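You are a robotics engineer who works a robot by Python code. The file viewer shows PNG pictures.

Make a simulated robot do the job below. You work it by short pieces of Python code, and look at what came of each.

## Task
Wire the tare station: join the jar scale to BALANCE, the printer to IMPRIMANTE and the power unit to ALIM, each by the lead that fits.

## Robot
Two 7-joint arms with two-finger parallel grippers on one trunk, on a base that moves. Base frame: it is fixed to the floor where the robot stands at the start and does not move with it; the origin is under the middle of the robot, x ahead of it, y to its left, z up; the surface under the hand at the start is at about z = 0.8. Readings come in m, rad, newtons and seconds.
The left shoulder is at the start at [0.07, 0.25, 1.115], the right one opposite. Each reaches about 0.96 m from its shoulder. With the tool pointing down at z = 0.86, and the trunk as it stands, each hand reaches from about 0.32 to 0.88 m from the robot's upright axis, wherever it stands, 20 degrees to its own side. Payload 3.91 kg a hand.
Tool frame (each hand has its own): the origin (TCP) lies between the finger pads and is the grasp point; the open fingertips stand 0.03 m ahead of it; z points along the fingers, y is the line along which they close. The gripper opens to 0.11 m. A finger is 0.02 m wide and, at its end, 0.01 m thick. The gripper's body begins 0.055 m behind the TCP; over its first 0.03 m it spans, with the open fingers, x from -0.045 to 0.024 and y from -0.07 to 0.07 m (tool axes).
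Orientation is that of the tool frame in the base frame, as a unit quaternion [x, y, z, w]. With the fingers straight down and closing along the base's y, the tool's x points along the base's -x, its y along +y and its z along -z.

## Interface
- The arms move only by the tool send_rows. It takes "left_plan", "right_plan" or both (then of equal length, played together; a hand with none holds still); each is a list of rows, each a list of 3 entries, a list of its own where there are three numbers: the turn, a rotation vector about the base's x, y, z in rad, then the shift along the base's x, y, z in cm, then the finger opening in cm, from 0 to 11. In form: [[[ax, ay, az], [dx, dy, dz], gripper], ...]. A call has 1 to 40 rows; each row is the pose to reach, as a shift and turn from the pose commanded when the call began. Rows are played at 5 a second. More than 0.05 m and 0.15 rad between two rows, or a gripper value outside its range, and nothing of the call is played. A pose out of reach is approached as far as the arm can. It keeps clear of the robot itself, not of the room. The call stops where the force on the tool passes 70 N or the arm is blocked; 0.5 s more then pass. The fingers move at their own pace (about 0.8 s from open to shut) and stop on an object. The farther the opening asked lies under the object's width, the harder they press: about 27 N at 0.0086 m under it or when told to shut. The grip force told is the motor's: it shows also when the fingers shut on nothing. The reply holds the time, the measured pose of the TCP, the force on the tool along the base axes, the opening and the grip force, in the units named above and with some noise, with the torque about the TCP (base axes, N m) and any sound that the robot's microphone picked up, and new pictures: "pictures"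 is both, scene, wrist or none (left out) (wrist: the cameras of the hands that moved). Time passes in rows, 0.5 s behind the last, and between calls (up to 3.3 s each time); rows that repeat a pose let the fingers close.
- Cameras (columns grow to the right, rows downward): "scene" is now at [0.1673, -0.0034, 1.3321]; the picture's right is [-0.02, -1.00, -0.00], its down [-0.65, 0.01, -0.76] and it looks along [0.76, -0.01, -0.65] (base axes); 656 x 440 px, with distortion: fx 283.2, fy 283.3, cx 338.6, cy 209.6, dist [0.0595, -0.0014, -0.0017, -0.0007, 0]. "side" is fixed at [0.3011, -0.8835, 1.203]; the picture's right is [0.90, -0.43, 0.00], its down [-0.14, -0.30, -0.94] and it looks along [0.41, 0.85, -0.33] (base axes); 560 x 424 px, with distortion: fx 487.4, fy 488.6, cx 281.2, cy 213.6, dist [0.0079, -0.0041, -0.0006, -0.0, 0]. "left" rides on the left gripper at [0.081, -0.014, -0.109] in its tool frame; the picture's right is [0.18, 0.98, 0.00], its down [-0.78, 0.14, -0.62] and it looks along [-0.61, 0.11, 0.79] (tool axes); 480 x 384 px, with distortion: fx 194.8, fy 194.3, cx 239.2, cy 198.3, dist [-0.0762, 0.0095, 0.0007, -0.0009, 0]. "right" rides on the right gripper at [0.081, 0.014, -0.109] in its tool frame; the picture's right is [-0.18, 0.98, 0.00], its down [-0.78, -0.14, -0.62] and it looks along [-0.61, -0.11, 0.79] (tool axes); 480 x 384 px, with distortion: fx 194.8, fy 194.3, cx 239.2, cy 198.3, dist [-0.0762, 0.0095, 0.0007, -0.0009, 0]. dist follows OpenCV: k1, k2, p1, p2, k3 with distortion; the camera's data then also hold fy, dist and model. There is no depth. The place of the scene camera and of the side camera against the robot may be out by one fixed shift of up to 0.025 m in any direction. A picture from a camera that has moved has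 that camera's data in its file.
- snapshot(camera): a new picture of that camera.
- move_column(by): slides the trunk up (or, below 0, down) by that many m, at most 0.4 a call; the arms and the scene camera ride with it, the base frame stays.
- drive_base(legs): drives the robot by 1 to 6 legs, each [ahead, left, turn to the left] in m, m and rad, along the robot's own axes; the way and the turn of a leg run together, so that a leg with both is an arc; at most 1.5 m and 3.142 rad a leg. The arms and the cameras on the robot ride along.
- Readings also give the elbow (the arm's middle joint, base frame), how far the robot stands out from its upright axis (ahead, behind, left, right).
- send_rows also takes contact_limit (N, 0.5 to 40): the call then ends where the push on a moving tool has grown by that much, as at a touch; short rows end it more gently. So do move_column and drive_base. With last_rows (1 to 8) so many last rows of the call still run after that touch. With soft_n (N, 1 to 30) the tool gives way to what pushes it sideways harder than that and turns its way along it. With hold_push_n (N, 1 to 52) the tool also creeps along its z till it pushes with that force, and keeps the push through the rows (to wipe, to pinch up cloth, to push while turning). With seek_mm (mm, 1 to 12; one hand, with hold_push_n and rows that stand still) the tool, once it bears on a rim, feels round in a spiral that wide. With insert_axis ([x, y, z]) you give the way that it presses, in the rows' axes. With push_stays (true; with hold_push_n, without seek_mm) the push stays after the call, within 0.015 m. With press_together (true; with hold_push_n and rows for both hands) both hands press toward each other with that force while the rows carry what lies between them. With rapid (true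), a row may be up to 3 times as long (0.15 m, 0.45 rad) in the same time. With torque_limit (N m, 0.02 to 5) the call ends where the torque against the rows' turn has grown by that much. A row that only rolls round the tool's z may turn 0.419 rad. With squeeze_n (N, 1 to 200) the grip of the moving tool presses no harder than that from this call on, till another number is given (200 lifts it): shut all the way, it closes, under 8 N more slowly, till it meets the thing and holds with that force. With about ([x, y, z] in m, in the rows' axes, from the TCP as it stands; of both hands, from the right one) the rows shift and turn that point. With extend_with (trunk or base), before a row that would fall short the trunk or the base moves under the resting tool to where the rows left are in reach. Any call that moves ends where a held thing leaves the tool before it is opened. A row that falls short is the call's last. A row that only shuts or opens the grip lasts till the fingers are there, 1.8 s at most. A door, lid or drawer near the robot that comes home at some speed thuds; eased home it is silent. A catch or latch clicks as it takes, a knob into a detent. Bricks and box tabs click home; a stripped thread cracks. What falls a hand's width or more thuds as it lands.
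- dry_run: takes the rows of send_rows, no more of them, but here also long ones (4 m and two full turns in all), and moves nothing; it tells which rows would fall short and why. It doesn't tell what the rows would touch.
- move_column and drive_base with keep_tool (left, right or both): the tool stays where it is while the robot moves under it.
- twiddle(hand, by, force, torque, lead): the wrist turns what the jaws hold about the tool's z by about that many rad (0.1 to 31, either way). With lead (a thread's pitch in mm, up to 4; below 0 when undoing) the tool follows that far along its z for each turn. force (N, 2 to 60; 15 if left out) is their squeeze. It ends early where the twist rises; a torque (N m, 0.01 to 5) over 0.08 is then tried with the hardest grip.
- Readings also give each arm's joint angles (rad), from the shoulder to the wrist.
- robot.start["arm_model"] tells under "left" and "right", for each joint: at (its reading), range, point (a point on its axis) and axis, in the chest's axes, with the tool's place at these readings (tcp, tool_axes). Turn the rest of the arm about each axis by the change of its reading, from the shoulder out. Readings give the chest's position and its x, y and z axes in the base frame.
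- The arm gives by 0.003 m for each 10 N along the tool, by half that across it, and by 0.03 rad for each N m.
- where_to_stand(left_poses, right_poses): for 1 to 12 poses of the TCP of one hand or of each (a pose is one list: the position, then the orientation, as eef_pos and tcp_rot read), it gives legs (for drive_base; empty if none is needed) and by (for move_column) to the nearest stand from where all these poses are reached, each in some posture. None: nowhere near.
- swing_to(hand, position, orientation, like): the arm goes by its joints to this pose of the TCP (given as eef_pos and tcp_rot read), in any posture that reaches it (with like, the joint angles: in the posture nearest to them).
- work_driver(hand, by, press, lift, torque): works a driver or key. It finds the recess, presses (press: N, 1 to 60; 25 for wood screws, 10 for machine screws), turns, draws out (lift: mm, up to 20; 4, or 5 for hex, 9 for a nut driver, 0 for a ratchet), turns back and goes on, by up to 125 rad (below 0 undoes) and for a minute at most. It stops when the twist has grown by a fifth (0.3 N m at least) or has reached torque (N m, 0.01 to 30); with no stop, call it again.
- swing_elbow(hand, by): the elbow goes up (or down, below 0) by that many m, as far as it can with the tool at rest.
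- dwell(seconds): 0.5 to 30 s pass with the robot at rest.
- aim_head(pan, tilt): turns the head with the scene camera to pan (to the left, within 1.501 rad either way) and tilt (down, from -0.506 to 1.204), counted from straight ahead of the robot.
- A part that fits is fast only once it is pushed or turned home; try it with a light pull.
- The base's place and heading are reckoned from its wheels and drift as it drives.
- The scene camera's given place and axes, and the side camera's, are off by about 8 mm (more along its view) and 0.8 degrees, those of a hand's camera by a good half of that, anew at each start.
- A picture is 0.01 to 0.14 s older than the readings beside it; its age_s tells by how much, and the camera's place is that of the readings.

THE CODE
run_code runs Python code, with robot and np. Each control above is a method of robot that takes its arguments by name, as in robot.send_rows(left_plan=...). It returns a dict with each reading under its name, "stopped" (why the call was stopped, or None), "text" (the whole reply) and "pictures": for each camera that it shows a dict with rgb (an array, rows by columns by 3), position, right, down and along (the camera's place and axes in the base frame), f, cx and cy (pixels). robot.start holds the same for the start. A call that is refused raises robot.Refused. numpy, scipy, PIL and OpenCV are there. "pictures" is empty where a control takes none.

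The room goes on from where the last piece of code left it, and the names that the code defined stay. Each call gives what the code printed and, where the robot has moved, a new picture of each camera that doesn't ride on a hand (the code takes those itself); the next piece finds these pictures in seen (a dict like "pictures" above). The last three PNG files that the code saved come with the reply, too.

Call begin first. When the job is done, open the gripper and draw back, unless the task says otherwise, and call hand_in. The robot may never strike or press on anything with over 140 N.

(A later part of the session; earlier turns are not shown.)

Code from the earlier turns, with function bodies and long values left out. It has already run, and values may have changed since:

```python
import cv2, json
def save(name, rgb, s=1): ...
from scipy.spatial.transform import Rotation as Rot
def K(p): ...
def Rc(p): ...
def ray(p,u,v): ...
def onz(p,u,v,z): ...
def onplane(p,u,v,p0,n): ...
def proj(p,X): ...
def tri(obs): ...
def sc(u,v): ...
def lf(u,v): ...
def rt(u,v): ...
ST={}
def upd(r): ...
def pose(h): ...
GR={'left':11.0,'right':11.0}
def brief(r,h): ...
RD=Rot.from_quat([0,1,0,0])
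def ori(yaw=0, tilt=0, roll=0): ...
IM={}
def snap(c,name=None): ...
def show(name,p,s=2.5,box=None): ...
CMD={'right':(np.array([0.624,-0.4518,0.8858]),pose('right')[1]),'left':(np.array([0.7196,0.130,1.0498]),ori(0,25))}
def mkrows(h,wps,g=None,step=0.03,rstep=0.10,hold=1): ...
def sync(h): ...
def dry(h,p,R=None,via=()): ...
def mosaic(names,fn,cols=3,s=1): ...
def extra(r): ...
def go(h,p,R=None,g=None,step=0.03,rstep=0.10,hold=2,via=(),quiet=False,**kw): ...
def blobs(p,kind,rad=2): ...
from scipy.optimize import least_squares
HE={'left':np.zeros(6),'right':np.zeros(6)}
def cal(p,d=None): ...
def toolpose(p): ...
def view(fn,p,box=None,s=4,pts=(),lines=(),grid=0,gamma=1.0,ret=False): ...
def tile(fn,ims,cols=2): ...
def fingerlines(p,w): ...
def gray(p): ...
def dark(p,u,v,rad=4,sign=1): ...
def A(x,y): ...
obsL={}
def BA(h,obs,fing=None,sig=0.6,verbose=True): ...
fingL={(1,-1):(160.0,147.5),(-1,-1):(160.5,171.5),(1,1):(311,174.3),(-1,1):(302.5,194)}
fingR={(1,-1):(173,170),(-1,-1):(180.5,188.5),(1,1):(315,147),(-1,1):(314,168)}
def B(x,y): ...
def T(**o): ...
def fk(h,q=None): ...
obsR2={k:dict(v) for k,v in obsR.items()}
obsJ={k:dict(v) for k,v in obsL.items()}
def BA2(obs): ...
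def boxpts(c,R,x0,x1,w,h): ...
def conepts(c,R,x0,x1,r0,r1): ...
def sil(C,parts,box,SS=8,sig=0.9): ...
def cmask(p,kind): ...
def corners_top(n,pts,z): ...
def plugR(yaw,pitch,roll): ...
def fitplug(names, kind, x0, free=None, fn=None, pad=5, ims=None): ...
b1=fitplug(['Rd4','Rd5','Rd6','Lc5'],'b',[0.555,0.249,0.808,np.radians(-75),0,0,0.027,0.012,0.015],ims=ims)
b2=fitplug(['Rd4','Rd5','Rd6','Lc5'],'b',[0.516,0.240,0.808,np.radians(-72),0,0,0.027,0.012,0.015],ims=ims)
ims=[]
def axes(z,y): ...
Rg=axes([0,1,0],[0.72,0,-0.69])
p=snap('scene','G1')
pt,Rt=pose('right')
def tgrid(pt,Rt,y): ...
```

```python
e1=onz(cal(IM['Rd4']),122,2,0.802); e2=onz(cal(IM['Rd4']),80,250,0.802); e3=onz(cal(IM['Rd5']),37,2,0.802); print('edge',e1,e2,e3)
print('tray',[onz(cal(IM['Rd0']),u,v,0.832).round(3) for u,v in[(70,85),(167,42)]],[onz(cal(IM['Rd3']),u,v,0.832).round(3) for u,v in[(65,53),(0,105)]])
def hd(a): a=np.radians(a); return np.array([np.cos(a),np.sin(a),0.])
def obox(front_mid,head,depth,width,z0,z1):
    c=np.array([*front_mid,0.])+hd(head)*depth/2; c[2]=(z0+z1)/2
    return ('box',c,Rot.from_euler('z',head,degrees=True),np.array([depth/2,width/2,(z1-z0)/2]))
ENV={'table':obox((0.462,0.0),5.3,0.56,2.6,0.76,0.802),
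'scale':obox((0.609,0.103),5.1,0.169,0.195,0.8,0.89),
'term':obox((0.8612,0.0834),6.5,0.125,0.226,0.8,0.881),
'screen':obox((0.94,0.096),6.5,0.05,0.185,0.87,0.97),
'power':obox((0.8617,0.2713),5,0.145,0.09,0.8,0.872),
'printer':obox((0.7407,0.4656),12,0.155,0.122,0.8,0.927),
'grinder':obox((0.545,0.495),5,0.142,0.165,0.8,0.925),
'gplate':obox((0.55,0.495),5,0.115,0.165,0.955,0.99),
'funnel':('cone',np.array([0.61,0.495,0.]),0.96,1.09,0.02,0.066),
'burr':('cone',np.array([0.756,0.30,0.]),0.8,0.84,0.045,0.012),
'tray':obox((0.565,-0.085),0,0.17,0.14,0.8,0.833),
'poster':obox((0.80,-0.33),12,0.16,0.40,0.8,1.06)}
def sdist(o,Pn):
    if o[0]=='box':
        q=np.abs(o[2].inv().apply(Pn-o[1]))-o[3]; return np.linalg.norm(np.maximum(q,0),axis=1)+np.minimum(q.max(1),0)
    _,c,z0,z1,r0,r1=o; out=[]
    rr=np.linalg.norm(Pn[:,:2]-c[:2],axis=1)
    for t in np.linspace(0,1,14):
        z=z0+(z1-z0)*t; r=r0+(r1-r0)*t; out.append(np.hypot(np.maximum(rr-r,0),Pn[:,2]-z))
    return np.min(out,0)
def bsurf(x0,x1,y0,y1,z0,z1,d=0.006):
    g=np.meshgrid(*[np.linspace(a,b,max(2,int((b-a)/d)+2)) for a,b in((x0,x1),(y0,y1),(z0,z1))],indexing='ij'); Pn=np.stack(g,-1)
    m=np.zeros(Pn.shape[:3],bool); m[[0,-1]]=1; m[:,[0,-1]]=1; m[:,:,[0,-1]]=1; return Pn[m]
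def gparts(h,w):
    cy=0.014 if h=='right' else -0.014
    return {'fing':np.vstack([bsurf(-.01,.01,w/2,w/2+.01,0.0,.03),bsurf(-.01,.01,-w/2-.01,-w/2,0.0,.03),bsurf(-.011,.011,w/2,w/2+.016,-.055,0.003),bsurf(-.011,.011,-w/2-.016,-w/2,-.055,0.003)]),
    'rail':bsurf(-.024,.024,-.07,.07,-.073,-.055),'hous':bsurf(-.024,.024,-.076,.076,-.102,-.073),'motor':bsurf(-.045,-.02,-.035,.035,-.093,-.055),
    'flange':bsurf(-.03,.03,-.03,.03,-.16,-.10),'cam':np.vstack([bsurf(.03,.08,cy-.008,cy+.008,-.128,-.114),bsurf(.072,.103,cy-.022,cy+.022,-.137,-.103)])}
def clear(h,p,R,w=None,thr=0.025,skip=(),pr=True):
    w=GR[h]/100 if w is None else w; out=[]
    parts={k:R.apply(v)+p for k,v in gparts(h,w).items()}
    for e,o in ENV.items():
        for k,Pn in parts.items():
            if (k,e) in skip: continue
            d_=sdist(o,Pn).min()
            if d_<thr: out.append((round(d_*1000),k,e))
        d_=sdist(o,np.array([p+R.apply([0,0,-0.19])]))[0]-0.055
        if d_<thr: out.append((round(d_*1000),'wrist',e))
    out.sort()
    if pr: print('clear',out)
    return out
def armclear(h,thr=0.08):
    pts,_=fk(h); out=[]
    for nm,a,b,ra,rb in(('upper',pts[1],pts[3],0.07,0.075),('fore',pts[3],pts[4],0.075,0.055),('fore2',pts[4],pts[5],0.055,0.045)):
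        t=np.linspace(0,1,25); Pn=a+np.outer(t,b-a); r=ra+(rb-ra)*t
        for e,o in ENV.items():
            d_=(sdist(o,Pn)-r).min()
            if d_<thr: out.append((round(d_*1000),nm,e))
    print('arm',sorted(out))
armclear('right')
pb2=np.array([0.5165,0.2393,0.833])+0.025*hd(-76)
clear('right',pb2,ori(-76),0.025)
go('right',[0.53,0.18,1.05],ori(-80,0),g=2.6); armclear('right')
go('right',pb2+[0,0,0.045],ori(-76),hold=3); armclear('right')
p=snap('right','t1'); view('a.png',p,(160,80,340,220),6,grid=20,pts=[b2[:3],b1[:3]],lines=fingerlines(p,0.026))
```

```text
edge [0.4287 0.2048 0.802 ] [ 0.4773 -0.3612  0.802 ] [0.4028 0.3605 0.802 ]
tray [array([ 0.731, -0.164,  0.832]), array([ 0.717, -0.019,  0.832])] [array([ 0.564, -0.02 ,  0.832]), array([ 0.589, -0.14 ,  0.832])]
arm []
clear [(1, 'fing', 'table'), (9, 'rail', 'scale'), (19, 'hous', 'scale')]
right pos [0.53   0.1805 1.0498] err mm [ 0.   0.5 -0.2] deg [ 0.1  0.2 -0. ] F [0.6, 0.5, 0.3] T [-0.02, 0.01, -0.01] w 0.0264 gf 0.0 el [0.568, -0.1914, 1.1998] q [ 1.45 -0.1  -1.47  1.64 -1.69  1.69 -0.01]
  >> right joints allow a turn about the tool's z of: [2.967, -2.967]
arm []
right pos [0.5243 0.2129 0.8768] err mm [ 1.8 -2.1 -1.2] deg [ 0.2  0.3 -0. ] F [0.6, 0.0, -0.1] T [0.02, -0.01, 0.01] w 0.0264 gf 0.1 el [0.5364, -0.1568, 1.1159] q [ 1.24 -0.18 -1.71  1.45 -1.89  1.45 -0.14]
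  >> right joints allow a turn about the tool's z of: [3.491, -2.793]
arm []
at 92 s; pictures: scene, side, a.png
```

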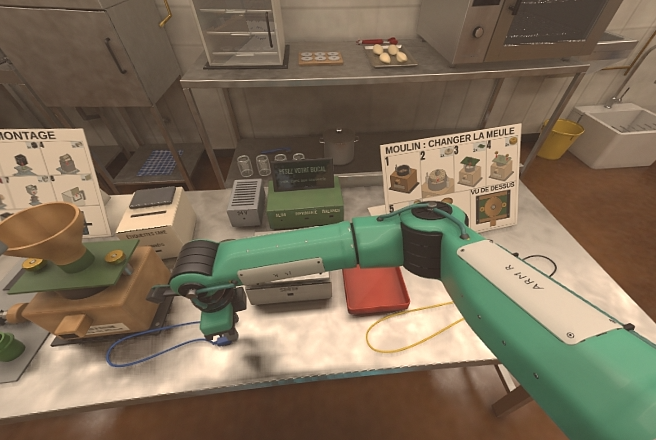

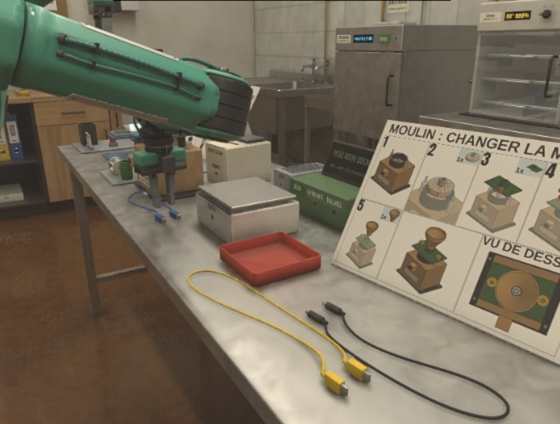

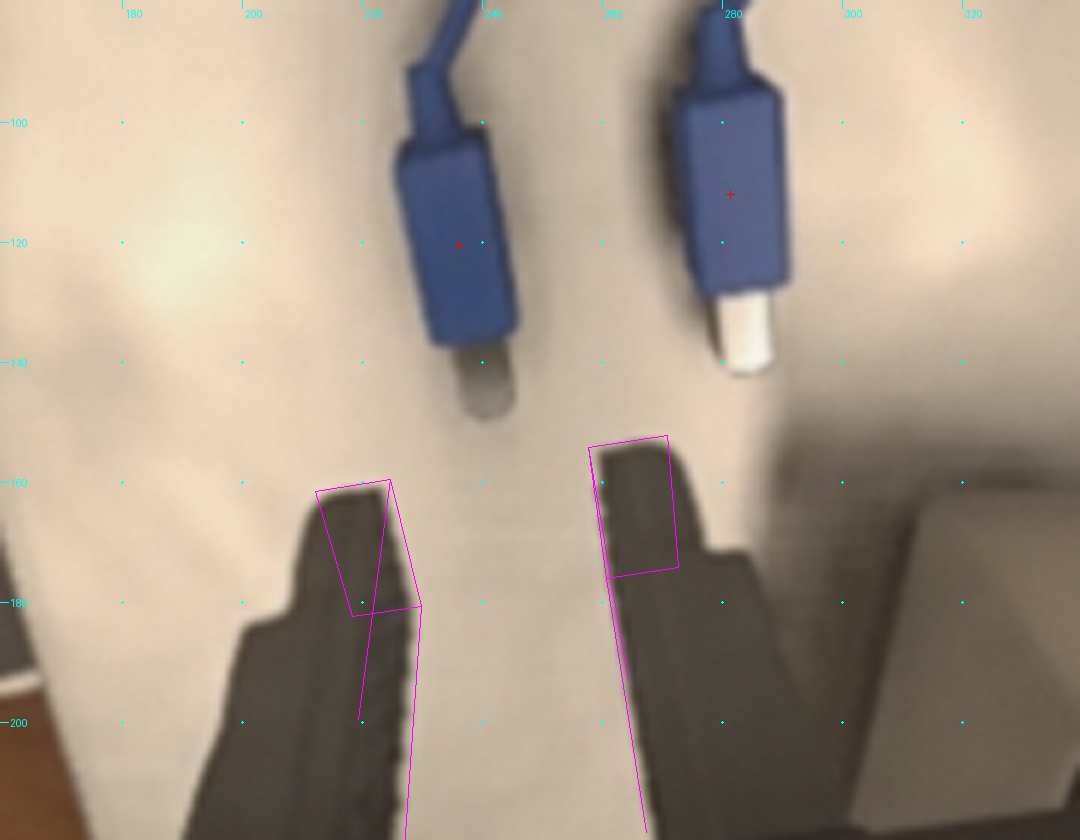

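```python
ENV['table']=obox((0.444,0.0),5.2,0.58,2.6,0.76,0.802)
go('right',pb2+[0,0,0.012],ori(-76),hold=2,step=0.015)
r=go('right',pb2+[0,0,-0.008],ori(-76),step=0.002,contact_limit=3)
p=snap('right','t2'); view('a.png',p,(180,100,320,220),7,grid=20)
```

```text
right pos [0.5234 0.2143 0.8443] err mm [ 0.9 -0.7 -0.7] deg [ 0.2  0.3 -0. ] F [-0.2, 0.5, 0.4] T [0.01, -0.01, 0.02] w 0.0264 gf 0.1 el [0.532, -0.1562, 1.1024] q [ 1.2  -0.19 -1.75  1.4  -1.92  1.41 -0.16]
  >> right joints allow a turn about the tool's z of: [3.491, -2.793]
RESYNC stopped in row 10 (right hand): the force on the tool changed by as much as was asked; the commanded pose now lies on the row's line, as far along as the tool got [-0.0005 -0.0015  0.0061] [ 0.0025  0.0032 -0.0005]
right pos [0.522  0.2135 0.8311] err mm [-0.5 -1.5  6.1] deg [ 0.1  0.2 -0. ] F [0.4, -0.5, -0.1] T [0.01, -0.02, 0.0] w 0.0264 gf 0.1 el [0.5316, -0.1522, 1.0964] q [ 1.18 -0.2  -1.77  1.38 -1.93  1.39 -0.16]
  >> right joints allow a turn about the tool's z of: [3.491, -2.793]
  >> stopped in row 10 (right hand): the force on the tool changed by as much as was asked; the commanded pose now lies on the row's line, as far along as the tool got
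at 95 s; pictures: scene, side, a.png
```

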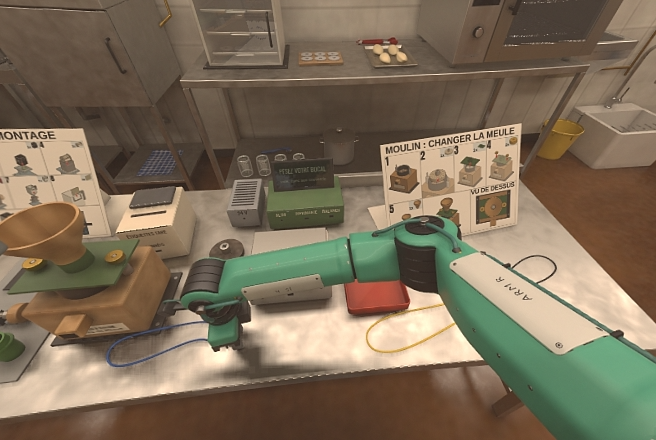

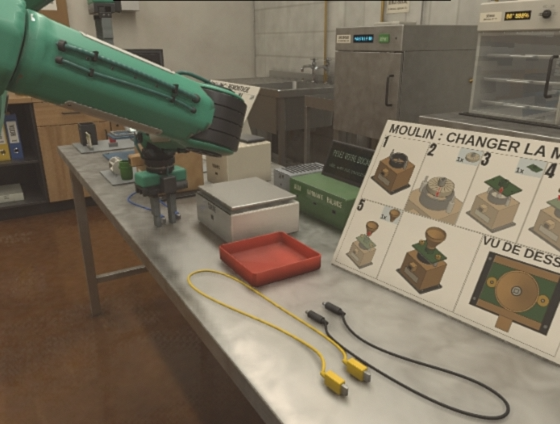

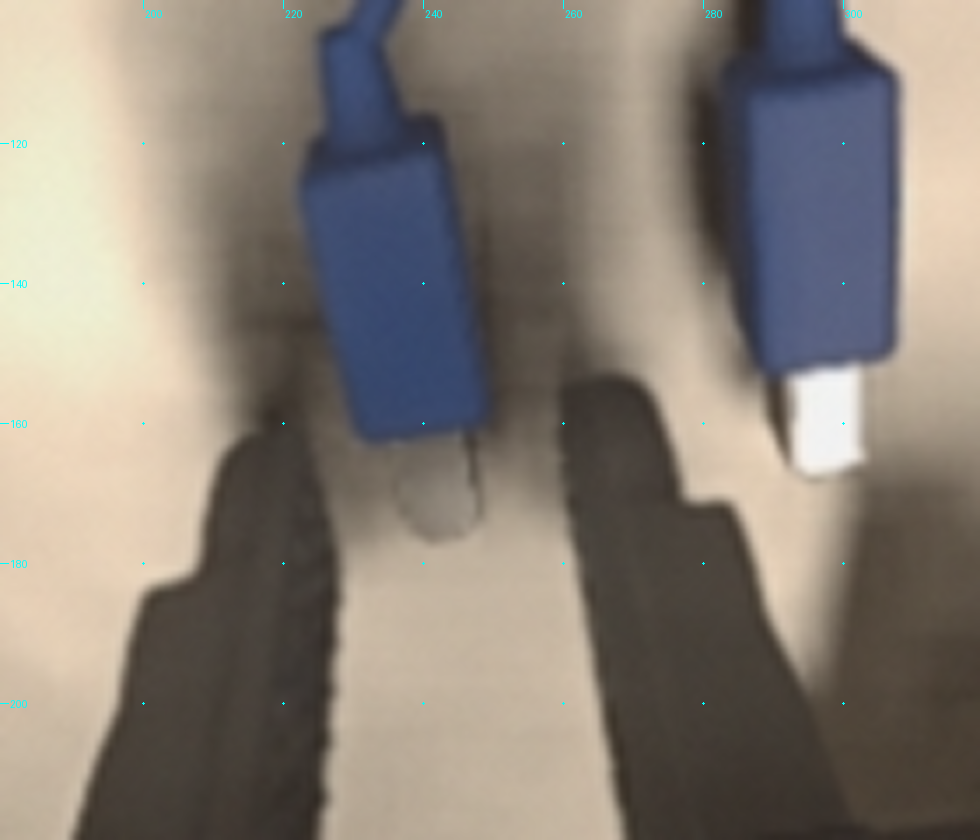

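```python
ENV['table']=obox((0.444,0.0),5.2,0.58,2.6,0.76,0.800)
def intool(p,X): pt,Rt=toolpose(p); return Rt.inv().apply(np.array(X)-pt)
p=IM['t2']
for nm,uv,z in(('front top',(240.5,161.8),0.815),('rear top',(232.5,122.5),0.815),('nose tip top',(242.5,177),0.8125)): print(nm,onz(cal(p),*uv,z),intool(p,onz(cal(p),*uv,z))*1000)
pg=np.array([0.5222,0.2140,0.8325])
go('right',pg,ori(-76),hold=1)
r=go('right',pg,ori(-76),g=0.0,hold=5,squeeze_n=20)
p=snap('right','t3'); view('a.png',p,(180,100,320,220),7,grid=20)
```

```text
front top [0.5192 0.2255 0.815 ] [12.7849  0.0245 16.5196]
rear top [0.5123 0.2527 0.815 ] [40.8561 -0.1258 16.6163]
nose tip top [0.5217 0.2114 0.8125] [-1.5163 -0.9311 18.9741]
right pos [0.5228 0.2151 0.8318] err mm [ 0.6  1.1 -0.7] deg [ 0.  -0.3 -0.2] F [-0.4, -0.7, -0.3] T [0.01, -0.01, 0.02] w 0.0264 gf 0.1 el [0.5324, -0.1526, 1.0948] q [ 1.18 -0.2  -1.77  1.38 -1.94  1.39 -0.16]
  >> right joints allow a turn about the tool's z of: [3.491, -2.793]
right pos [0.5224 0.2155 0.8319] err mm [ 0.2  1.5 -0.6] deg [-0.1 -0.1 -0. ] F [-0.1, 0.2, 0.5] T [0.0, 0.01, 0.03] w 0.0073 gf 22.0 el [0.5332, -0.1526, 1.0947] q [ 1.18 -0.2  -1.77  1.38 -1.93  1.39 -0.16]
  >> right joints allow a turn about the tool's z of: [3.491, -2.793]
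at 98 s; pictures: scene, side, a.png
```

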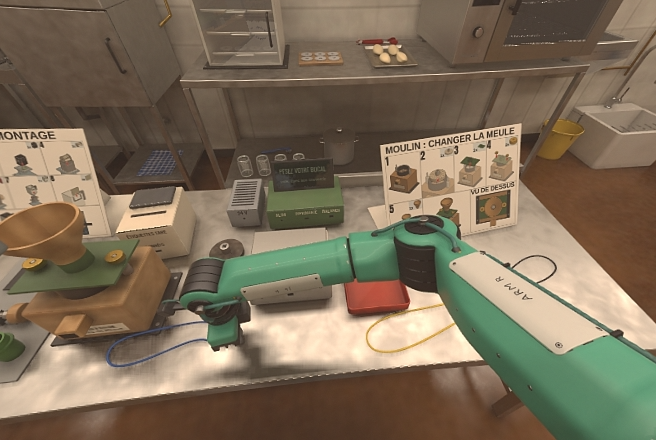

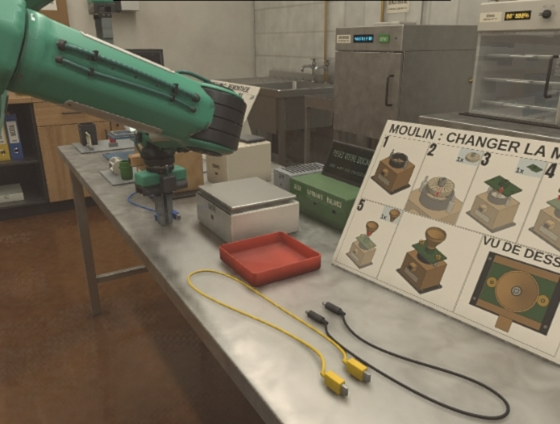

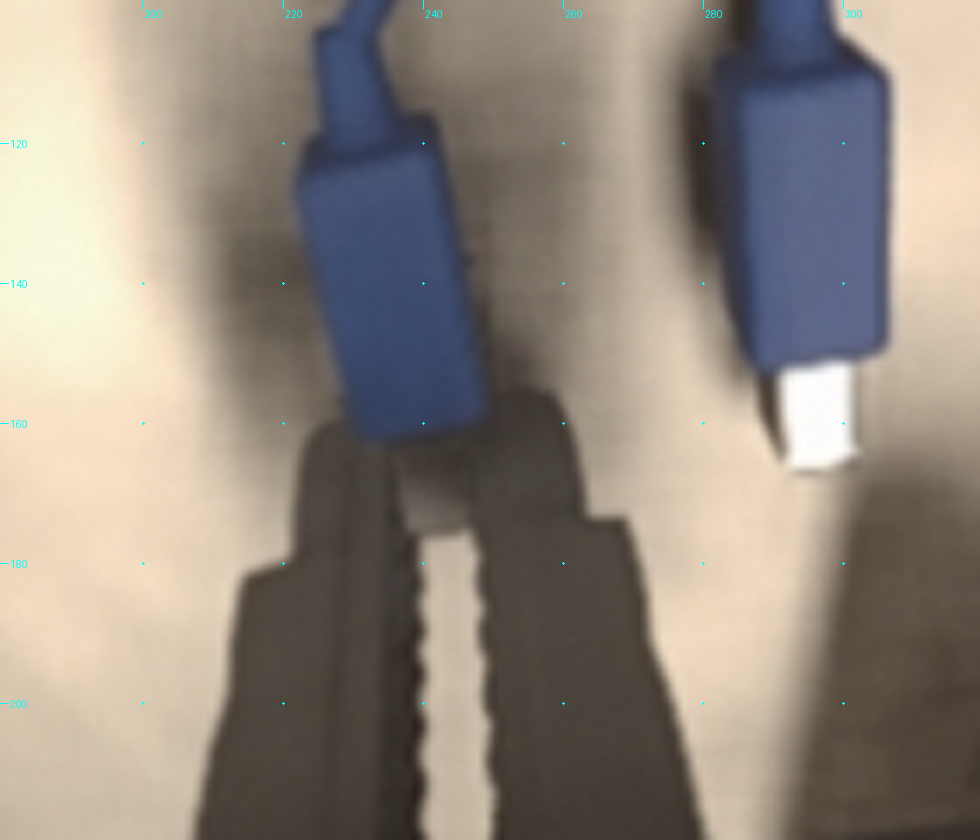

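```python
go('right',[0.51,0.21,0.89],ori(-80),step=0.015)
nose=np.array([0.005,0,0.0244])
for th in (60,70,80):
    R1=ori(-85,0,th); pn=np.array([0.485,0.20,0.818]); p1=pn-R1.apply(nose)
    print(th,p1); clear('right',p1,R1,0.008)
    dry('right',p1,R1,via=[(p1+[0,0,0.05],R1)])
```

```text
right pos [0.5108 0.2102 0.8885] err mm [ 0.8  0.2 -1.5] deg [0.  0.  0.1] F [0.1, 0.3, -0.1] T [0.01, 0.0, -0.04] w 0.0073 gf 21.7 el [0.5414, -0.1585, 1.1208] q [ 1.25 -0.18 -1.7   1.5  -1.88  1.48 -0.03]
  >> right joints allow a turn about the tool's z of: [3.316, -2.967]
60 [0.4644 0.1932 0.8302]
clear [(3, 'fing', 'table')]
every row is in reach
70 [0.4626 0.193  0.8263]
clear [(3, 'fing', 'table')]
right hand would fall short: row 9, 10, 11 (row 9: the arm would meet the robot's body; short by 0.006 m and 0.14 rad; another posture of the arm reaches the last pose; with extend_with the robot looks for a place from which the rows are in reach)
80 [0.4615 0.1929 0.8222]
clear [(2, 'fing', 'table'), (24, 'rail', 'table'), (25, 'motor', 'table')]
right hand would fall short: row 8, 9, 10, 11, 12 (row 8: the arm would meet the robot's body; short by 0.002 m and 0.052 rad; another posture of the arm reaches the last pose; with extend_with the robot looks for a place from which the rows are in reach)
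at 99 s; pictures: scene, side
```

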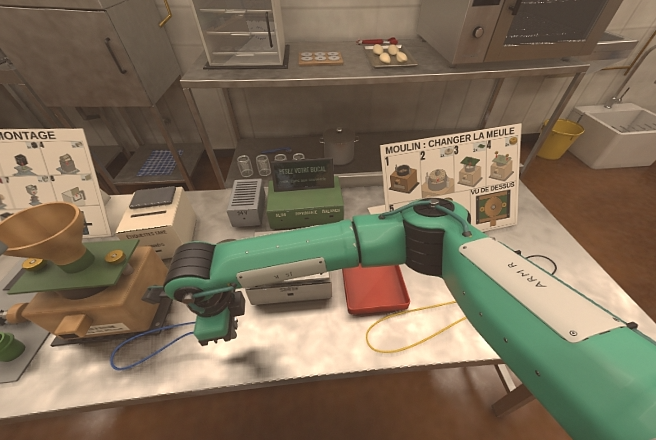

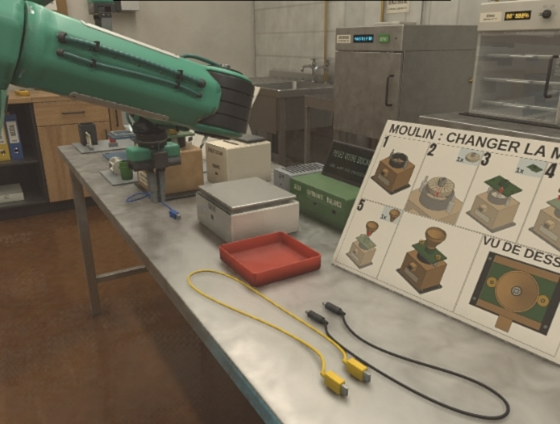

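```python
def layR(head,th,pitch): return Rot.from_euler('z',head,degrees=True)*Rot.from_euler('y',-pitch,degrees=True)*Rot.from_euler('x',th,degrees=True)*RD
for head,th,pn in ((-60,75,(0.485,0.19)),(-65,75,(0.49,0.19)),(-60,80,(0.485,0.18)),(-70,75,(0.495,0.18))):
    R1=layR(head,th,10); pn=np.array([*pn,0.819]); p1=pn-R1.apply(nose)
    print(head,th,p1, 'rear',p1+R1.apply([0.04,0,0.0244])); clear('right',p1,R1,0.008)
    dry('right',p1,R1,via=[(p1+[0,0,0.05],R1)])
```

```text
-60 75 [0.4665 0.1749 0.8261] rear [0.4678 0.2199 0.8129]
clear [(3, 'fing', 'table'), (9, 'rail', 'table'), (13, 'motor', 'table')]
right hand would fall short: row 9, 10, 11, 12 (row 9: joint 2, 5 at its end (1 is at the shoulder); short by 0.004 m and 0.087 rad; another posture of the arm reaches the last pose; with extend_with the robot looks for a place from which the rows are in reach)
-65 75 [0.4703 0.1766 0.8261] rear [0.4754 0.2212 0.8129]
clear [(3, 'fing', 'table'), (9, 'rail', 'table'), (13, 'motor', 'table')]
right hand would fall short: row 9, 10, 11, 12 (row 9: joint 2, 5 at its end (1 is at the shoulder); short by 0.003 m and 0.052 rad; another posture of the arm reaches the last pose; with extend_with the robot looks for a place from which the rows are in reach)
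-60 80 [0.4663 0.1644 0.824 ] rear [0.4678 0.2099 0.8129]
clear [(2, 'fing', 'table'), (6, 'motor', 'table'), (6, 'rail', 'table'), (23, 'hous', 'table')]
right hand would fall short: row 9, 10, 11, 12 (row 9: joint 2, 5 at its end (1 is at the shoulder); short by 0.008 m and 0.175 rad; another posture of the arm reaches the last pose; with extend_with the robot looks for a place from which the rows are in reach)
-70 75 [0.4742 0.1683 0.8261] rear [0.4832 0.2124 0.8129]
clear [(3, 'fing', 'table'), (10, 'rail', 'table'), (14, 'motor', 'table')]
right hand would fall short: row 9, 10, 11 (row 9: joint 2, 5 at its end (1 is at the shoulder); short by 0.006 m and 0.14 rad; another posture of the arm reaches the last pose; with extend_with the robot looks for a place from which the rows are in reach)
at 99 s; pictures: scene, side
```

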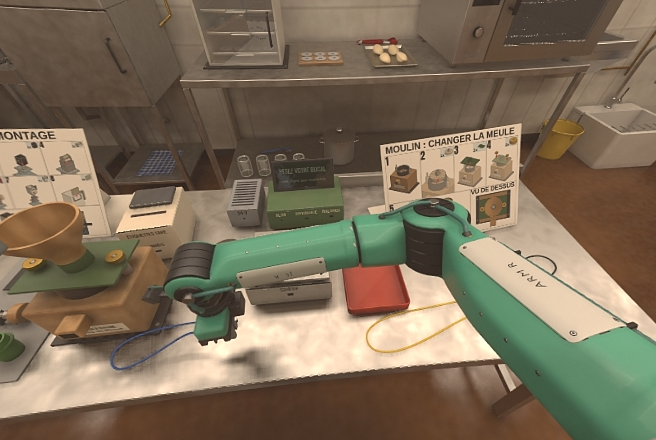

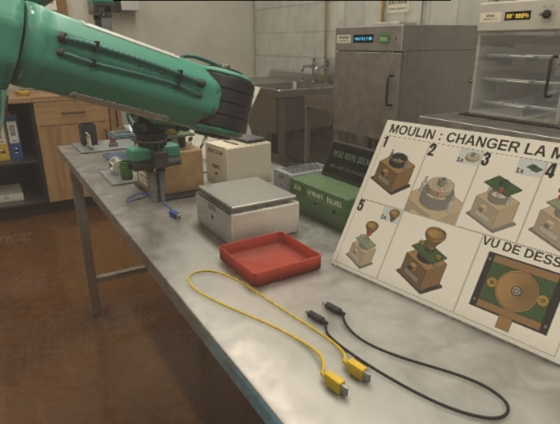

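```python
r=upd(robot.drive_base(legs=[[-0.07,0.22,0.0]],keep_tool='right')); print(r['text']); sync('left'); sync('right'); armclear('right'); armclear('left')
for head,th,pn in ((-80,75,(0.49,0.19)),(-80,80,(0.49,0.19))):
    R1=layR(head,th,10); pn=np.array([*pn,0.819]); p1=pn-R1.apply(nose)
    print(head,th,p1, 'rear',p1+R1.apply([0.04,0,0.0244])); clear('right',p1,R1,0.008)
    dry('right',p1,R1,via=[(p1+[0,0,0.05],R1)])
```

```text
time_s: 104.5
left_eef_pos: [0.3874, 0.644, 1.2199]
left_tcp_rot: [-0.004, 1.0, 0.001, 0.0]
left_wrist_force: [0.3, -0.3, -1.2]
left_wrist_torque: [-0.01, -0.03, -0.01]
left_width: 0.11
left_gripper_force: 0.1
left_joint angles: [1.866, 1.518, -1.333, 2.244, 1.929, -1.97, 0.801]
left_elbow: [0.1335, 0.8711, 1.2643]
right_eef_pos: [0.5088, 0.2111, 0.8894]
right_tcp_rot: [0.642, 0.767, 0.0, 0.0]
right_wrist_force: [0.2, -0.2, -0.1]
right_wrist_torque: [0.0, 0.01, 0.02]
right_width: 0.0073
right_gripper_force: 21.7
right_joint angles: [1.309, 0.367, -1.716, 1.843, -1.878, 1.414, -0.223]
right_elbow: [0.4695, -0.1532, 1.1447]
trunk travel left (down, up): [-0.681, 0.259]
robot x, y, heading: [0.0313, 0.2215, 0.01]
stands out: [0.537, 0.29, 0.724, 0.44]
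chest position: [0.035, 0.2217, 1.2464]
chest axes: [[1.0, 0.0066, -0.003], [-0.0066, 1.0, -0.0015], [0.003, 0.0015, 1.0]]
head pan, tilt: [0.0, 0.759]
arm []
arm []
-80 75 [0.4675 0.1821 0.8261] rear [0.484  0.2239 0.8129]
clear [(3, 'fing', 'table'), (22, 'rail', 'table'), (23, 'motor', 'table')]
right hand would fall short: row 8, 9, 10, 11 (row 8: joint 3, 5 at its end (1 is at the shoulder); short by 0.005 m and 0.122 rad; another posture of the arm reaches the last pose; with extend_with the robot looks for a place from which the rows are in reach)
-80 80 [0.4671 0.1817 0.824 ] rear [0.484  0.2239 0.8129]
clear [(2, 'fing', 'table'), (18, 'motor', 'table'), (19, 'rail', 'table')]
right hand would fall short: row 8, 9, 10, 11, 12 (row 8: joint 3, 5 at its end (1 is at the shoulder); short by 0.004 m and 0.087 rad; another posture of the arm reaches the last pose; with extend_with the robot looks for a place from which the rows are in reach)
at 104 s; pictures: scene, side
```

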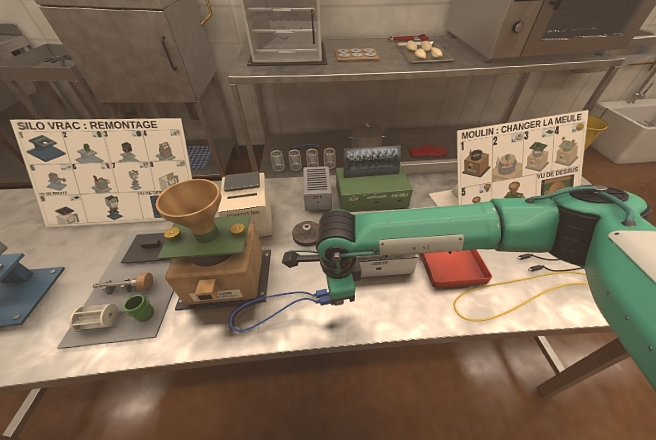

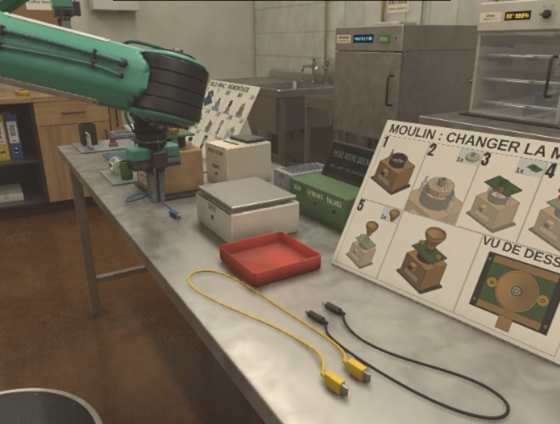

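```python
r=upd(robot.move_column(by=-0.13,keep_tool='right')); extra(r); sync('left'); sync('right'); armclear('right'); armclear('left'); print(pose('right')[0],ST['right_elbow'],ST['right_joint angles'],pose('left')[0])
for head,th,pn in ((-80,75,(0.49,0.19)),(-80,80,(0.49,0.19))):
    R1=layR(head,th,10); pn=np.array([*pn,0.819]); p1=pn-R1.apply(nose)
    dry('right',p1,R1,via=[(p1+[0,0,0.05],R1)])
```

```text
arm []
arm []
[0.5088 0.2109 0.8899] [0.4783, -0.1603, 1.0826] [1.482, 0.384, -1.571, 1.934, -1.663, 1.569, -0.194] [0.3874 0.6435 1.0908]
right hand would fall short: row 11 (row 11: joint 3, 5 at its end (1 is at the shoulder); short by 0.018 m and 0.0 rad; another posture of the arm reaches the last pose; with extend_with the robot looks for a place from which the rows are in reach)
right hand would fall short: row 11, 12 (row 11: joint 3, 5, 6 at its end (1 is at the shoulder); short by 0.026 m and 0.0 rad; another posture of the arm reaches the last pose; with extend_with the robot looks for a place from which the rows are in reach)
at 107 s; pictures: scene, side
```

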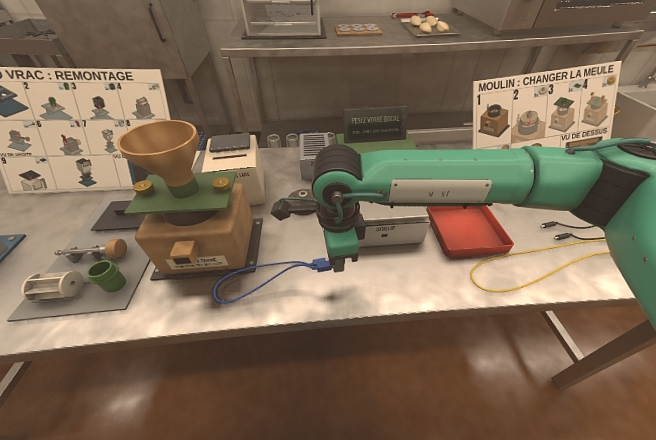

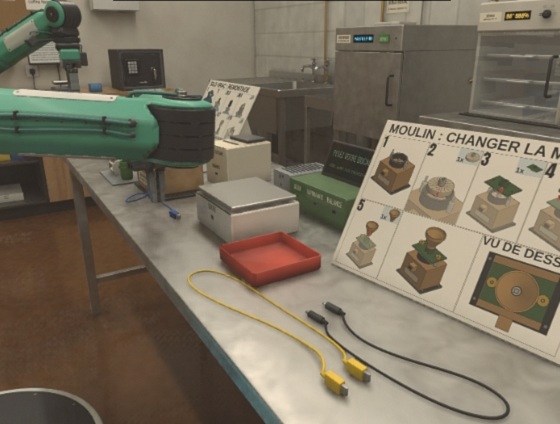

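```python
for head,th,pn in ((-80,70,(0.49,0.19)),(-70,70,(0.49,0.19)),(-60,70,(0.485,0.19)),(-60,75,(0.485,0.19)),(-80,65,(0.49,0.19))):
    R1=layR(head,th,10); pn=np.array([*pn,0.818]); p1=pn-R1.apply(nose)
    print(head,th); clear('right',p1,R1,0.008)
    dry('right',p1,R1,via=[(p1+[0,0,0.05],R1)])
```

```text
-80 70
clear [(2, 'fing', 'table')]
every row is in reach
-70 70
clear [(2, 'fing', 'table'), (18, 'rail', 'table'), (22, 'motor', 'table')]
right hand would fall short: row 9, 10, 11 (row 9: joint 3, 5 at its end (1 is at the shoulder); short by 0.004 m and 0.087 rad; another posture of the arm reaches the last pose; with extend_with the robot looks for a place from which the rows are in reach)
-60 70
clear [(2, 'fing', 'table'), (12, 'rail', 'table'), (19, 'motor', 'table')]
right hand would fall short: row 8, 9, 10, 11 (row 8: joint 5 at its end (1 is at the shoulder); short by 0.007 m and 0.175 rad; another posture of the arm reaches the last pose; with extend_with the robot looks for a place from which the rows are in reach)
-60 75
clear [(2, 'fing', 'table'), (9, 'rail', 'table'), (12, 'motor', 'table')]
right hand would fall short: row 8, 9, 10, 11, 12 (row 8: joint 5 at its end (1 is at the shoulder); short by 0.005 m and 0.122 rad; another posture of the arm reaches the last pose; with extend_with the robot looks for a place from which the rows are in reach)
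-80 65
clear [(2, 'fing', 'table')]
every row is in reach
at 107 s; pictures: scene, side
```

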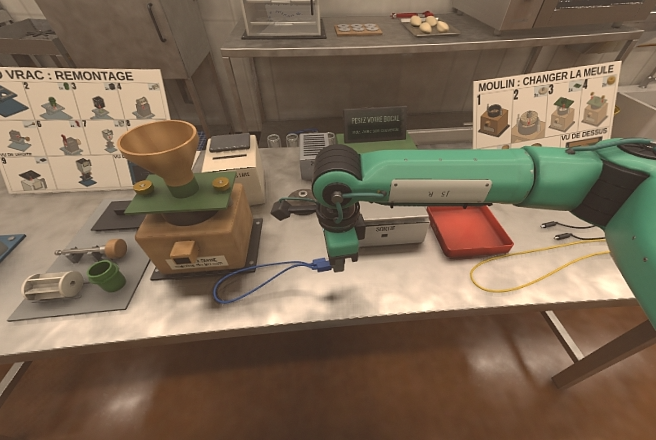

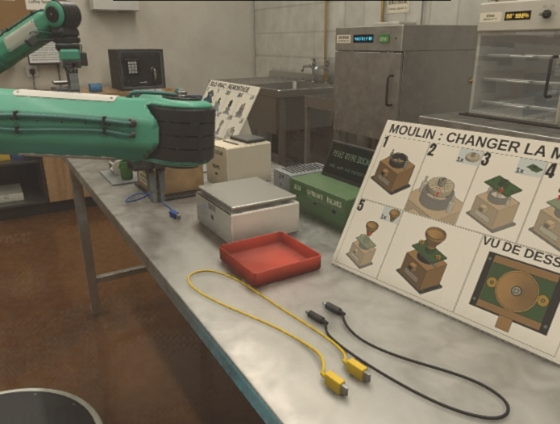

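```python
R1=layR(-88,73,8); pn=np.array([0.492,0.195,0.818]); p1=pn-R1.apply(nose)
clear('right',p1,R1,0.008); rr=dry('right',p1,R1,via=[(p1+[0,0,0.05],R1)])
if 'every row' in rr['text']:
    go('right',p1+[0,0,0.05],R1,rstep=0.07); armclear('right')
    p=snap('right','t4'); view('a.png',p,(0,0,480,260),3,grid=20)
```

```text
clear [(2, 'fing', 'table'), (20, 'rail', 'table'), (25, 'motor', 'table')]
every row is in reach
right pos [0.4692 0.1891 0.8749] err mm [ 0.4 -1.1 -0.9] deg [-0.3 -0.  -0.1] F [0.5, 0.7, -0.3] T [-0.03, 0.0, 0.02] w 0.0073 gf 21.8 el [0.5018, -0.0024, 1.1646] q [ 1.73 -0.02 -2.34  2.34 -2.76  2.01  0.85]
  >> right joints allow a turn about the tool's z of: [2.094, -1.222]
arm []
at 112 s; pictures: scene, side, a.png
```

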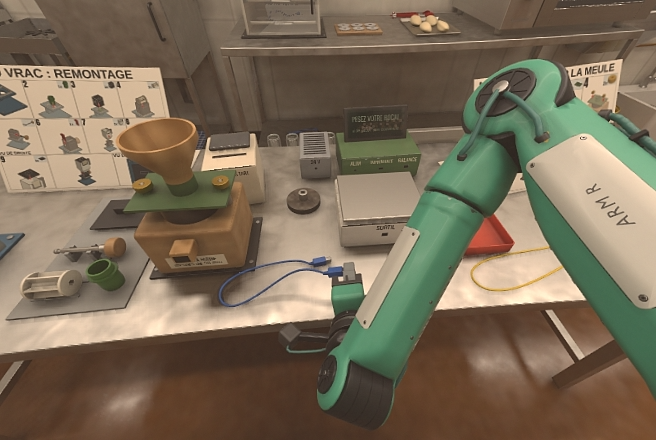

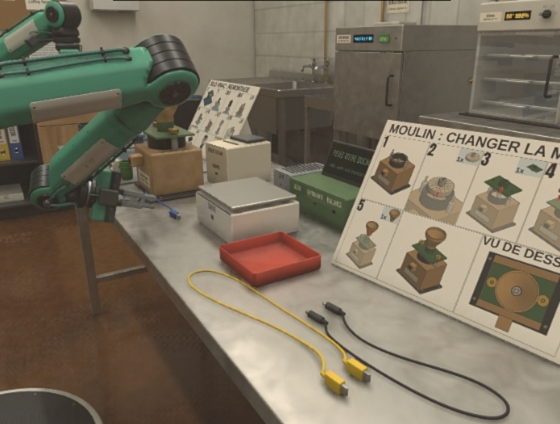

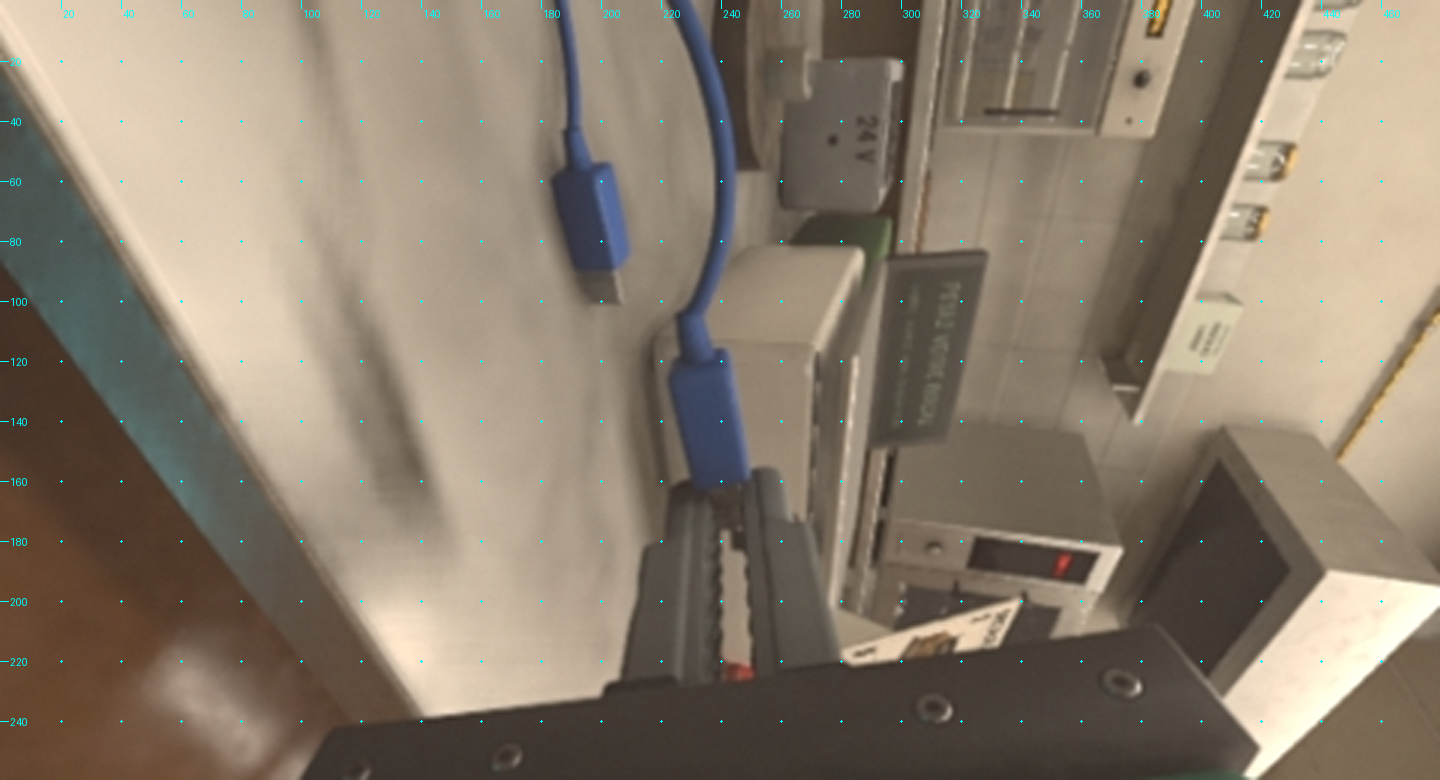

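```python
go('right',p1+[0,0,0.012],R1,step=0.012)
r=go('right',p1+[0,0,-0.006],R1,step=0.002,contact_limit=2.5)
pc=CMD['right'][0].copy(); print('tip of lower finger z',(pc+R1.apply([0.01,-0.0137,0.03]))[2])
p=snap('right','t5'); view('a.png',p,(120,20,360,220),5,grid=20)
```

```text
right pos [0.4697 0.19   0.8365] err mm [ 0.9 -0.2 -1.3] deg [-0.3 -0.  -0.1] F [-1.2, 0.5, -0.6] T [0.0, 0.04, -0.03] w 0.0073 gf 22.1 el [0.4961, 0.0378, 1.1566] q [ 1.72 -0.14 -2.47  2.27 -2.73  1.97  1.  ]
  >> right joints allow a turn about the tool's z of: [2.094, -4.189]
RESYNC stopped in row 10 (right hand): the force on the tool changed by as much as was asked; the commanded pose now lies on the row's line, as far along as the tool got [-0.0006  0.0002  0.0032] [-0.0049 -0.0022  0.0011]
right pos [0.4682 0.1904 0.823 ] err mm [-0.6  0.2  3.2] deg [-0.3 -0.1  0.1] F [-0.3, 0.3, 0.2] T [-0.03, 0.03, -0.02] w 0.0073 gf 22.3 el [0.4945, 0.0453, 1.1448] q [ 1.69 -0.15 -2.49  2.24 -2.74  1.97  1.01]
  >> right joints allow a turn about the tool's z of: [2.094, -4.014]
  >> stopped in row 10 (right hand): the force on the tool changed by as much as was asked; the commanded pose now lies on the row's line, as far along as the tool got
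tip of lower finger z 0.7999486046144076
at 115 s; pictures: scene, side, a.png
```

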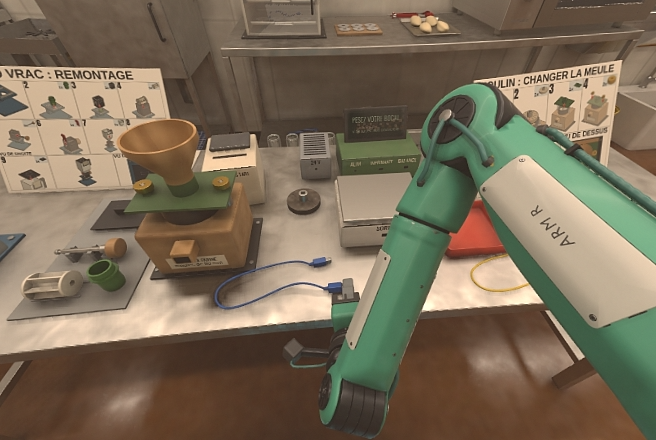

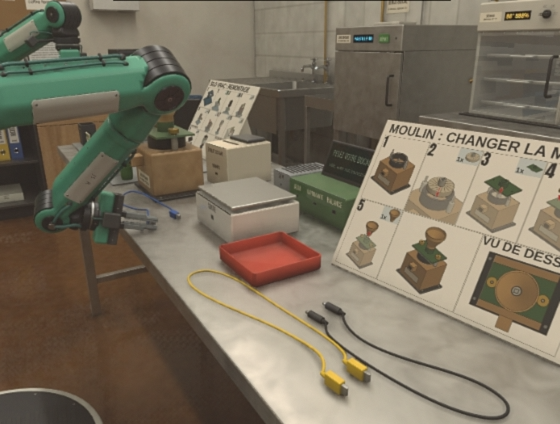

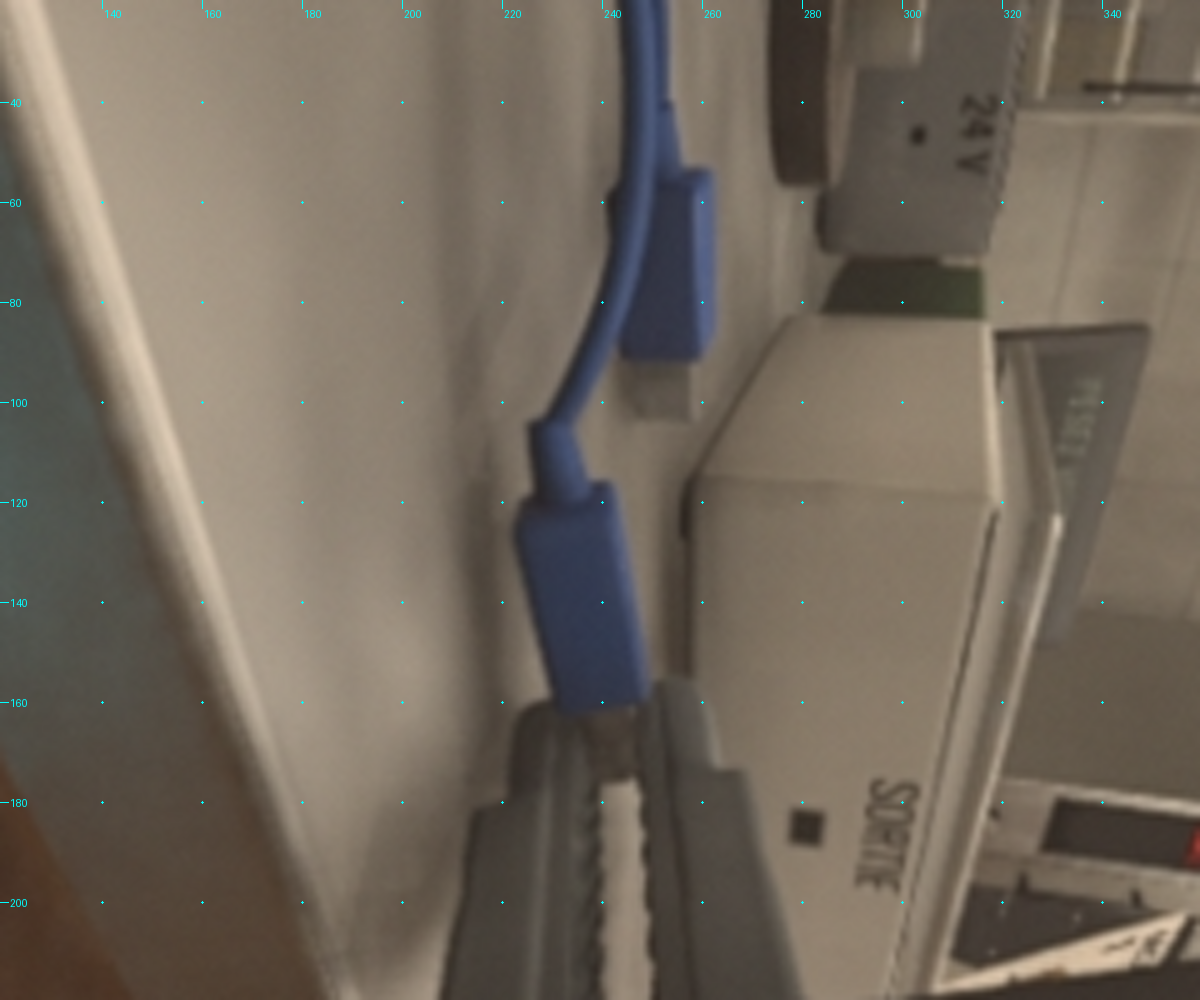

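```python
pa=pc+[0,0,0.003]
go('right',pa,R1,hold=0)
go('right',pa,R1,g=1.15,hold=2)
pA=snap('right','t6')
go('right',pa+0.02*hd(-88),R1,step=0.004,hold=2)
pB=snap('right','t7')
tile('a.png',[view(None,q,(160,20,320,220),4,grid=20,ret=True) for q in(pA,pB)])
```

```text
right pos [0.4685 0.1917 0.8249] err mm [ 0.3  1.3 -1.1] deg [ 0.1 -0.1  0. ] F [-0.4, 0.1, -0.7] T [0.02, -0.01, 0.01] w 0.0073 gf 21.7 el [0.4959, 0.042, 1.1454] q [ 1.69 -0.14 -2.48  2.25 -2.74  1.97  1.01]
  >> right joints allow a turn about the tool's z of: [2.094, -4.189]
right pos [0.4691 0.1912 0.8265] err mm [0.9 0.8 0.5] deg [-0.2  0.2  0. ] F [-0.6, 1.0, 0.1] T [0.01, -0.02, -0.02] w 0.0112 gf 0.3 el [0.4962, 0.0432, 1.1484] q [ 1.7  -0.14 -2.48  2.25 -2.74  1.96  1.01]
  >> right joints allow a turn about the tool's z of: [2.094, -4.189]
right pos [0.4701 0.1711 0.8259] err mm [ 1.2  0.7 -0.1] deg [-0.1  0.2  0.1] F [0.4, 0.1, 0.2] T [-0.03, -0.01, -0.01] w 0.0112 gf 0.0 el [0.4954, 0.0271, 1.1534] q [ 1.7  -0.11 -2.52  2.28 -2.78  1.97  1.03]
  >> right joints allow a turn about the tool's z of: [2.094, -4.014]
at 119 s; pictures: scene, side, a.png
```

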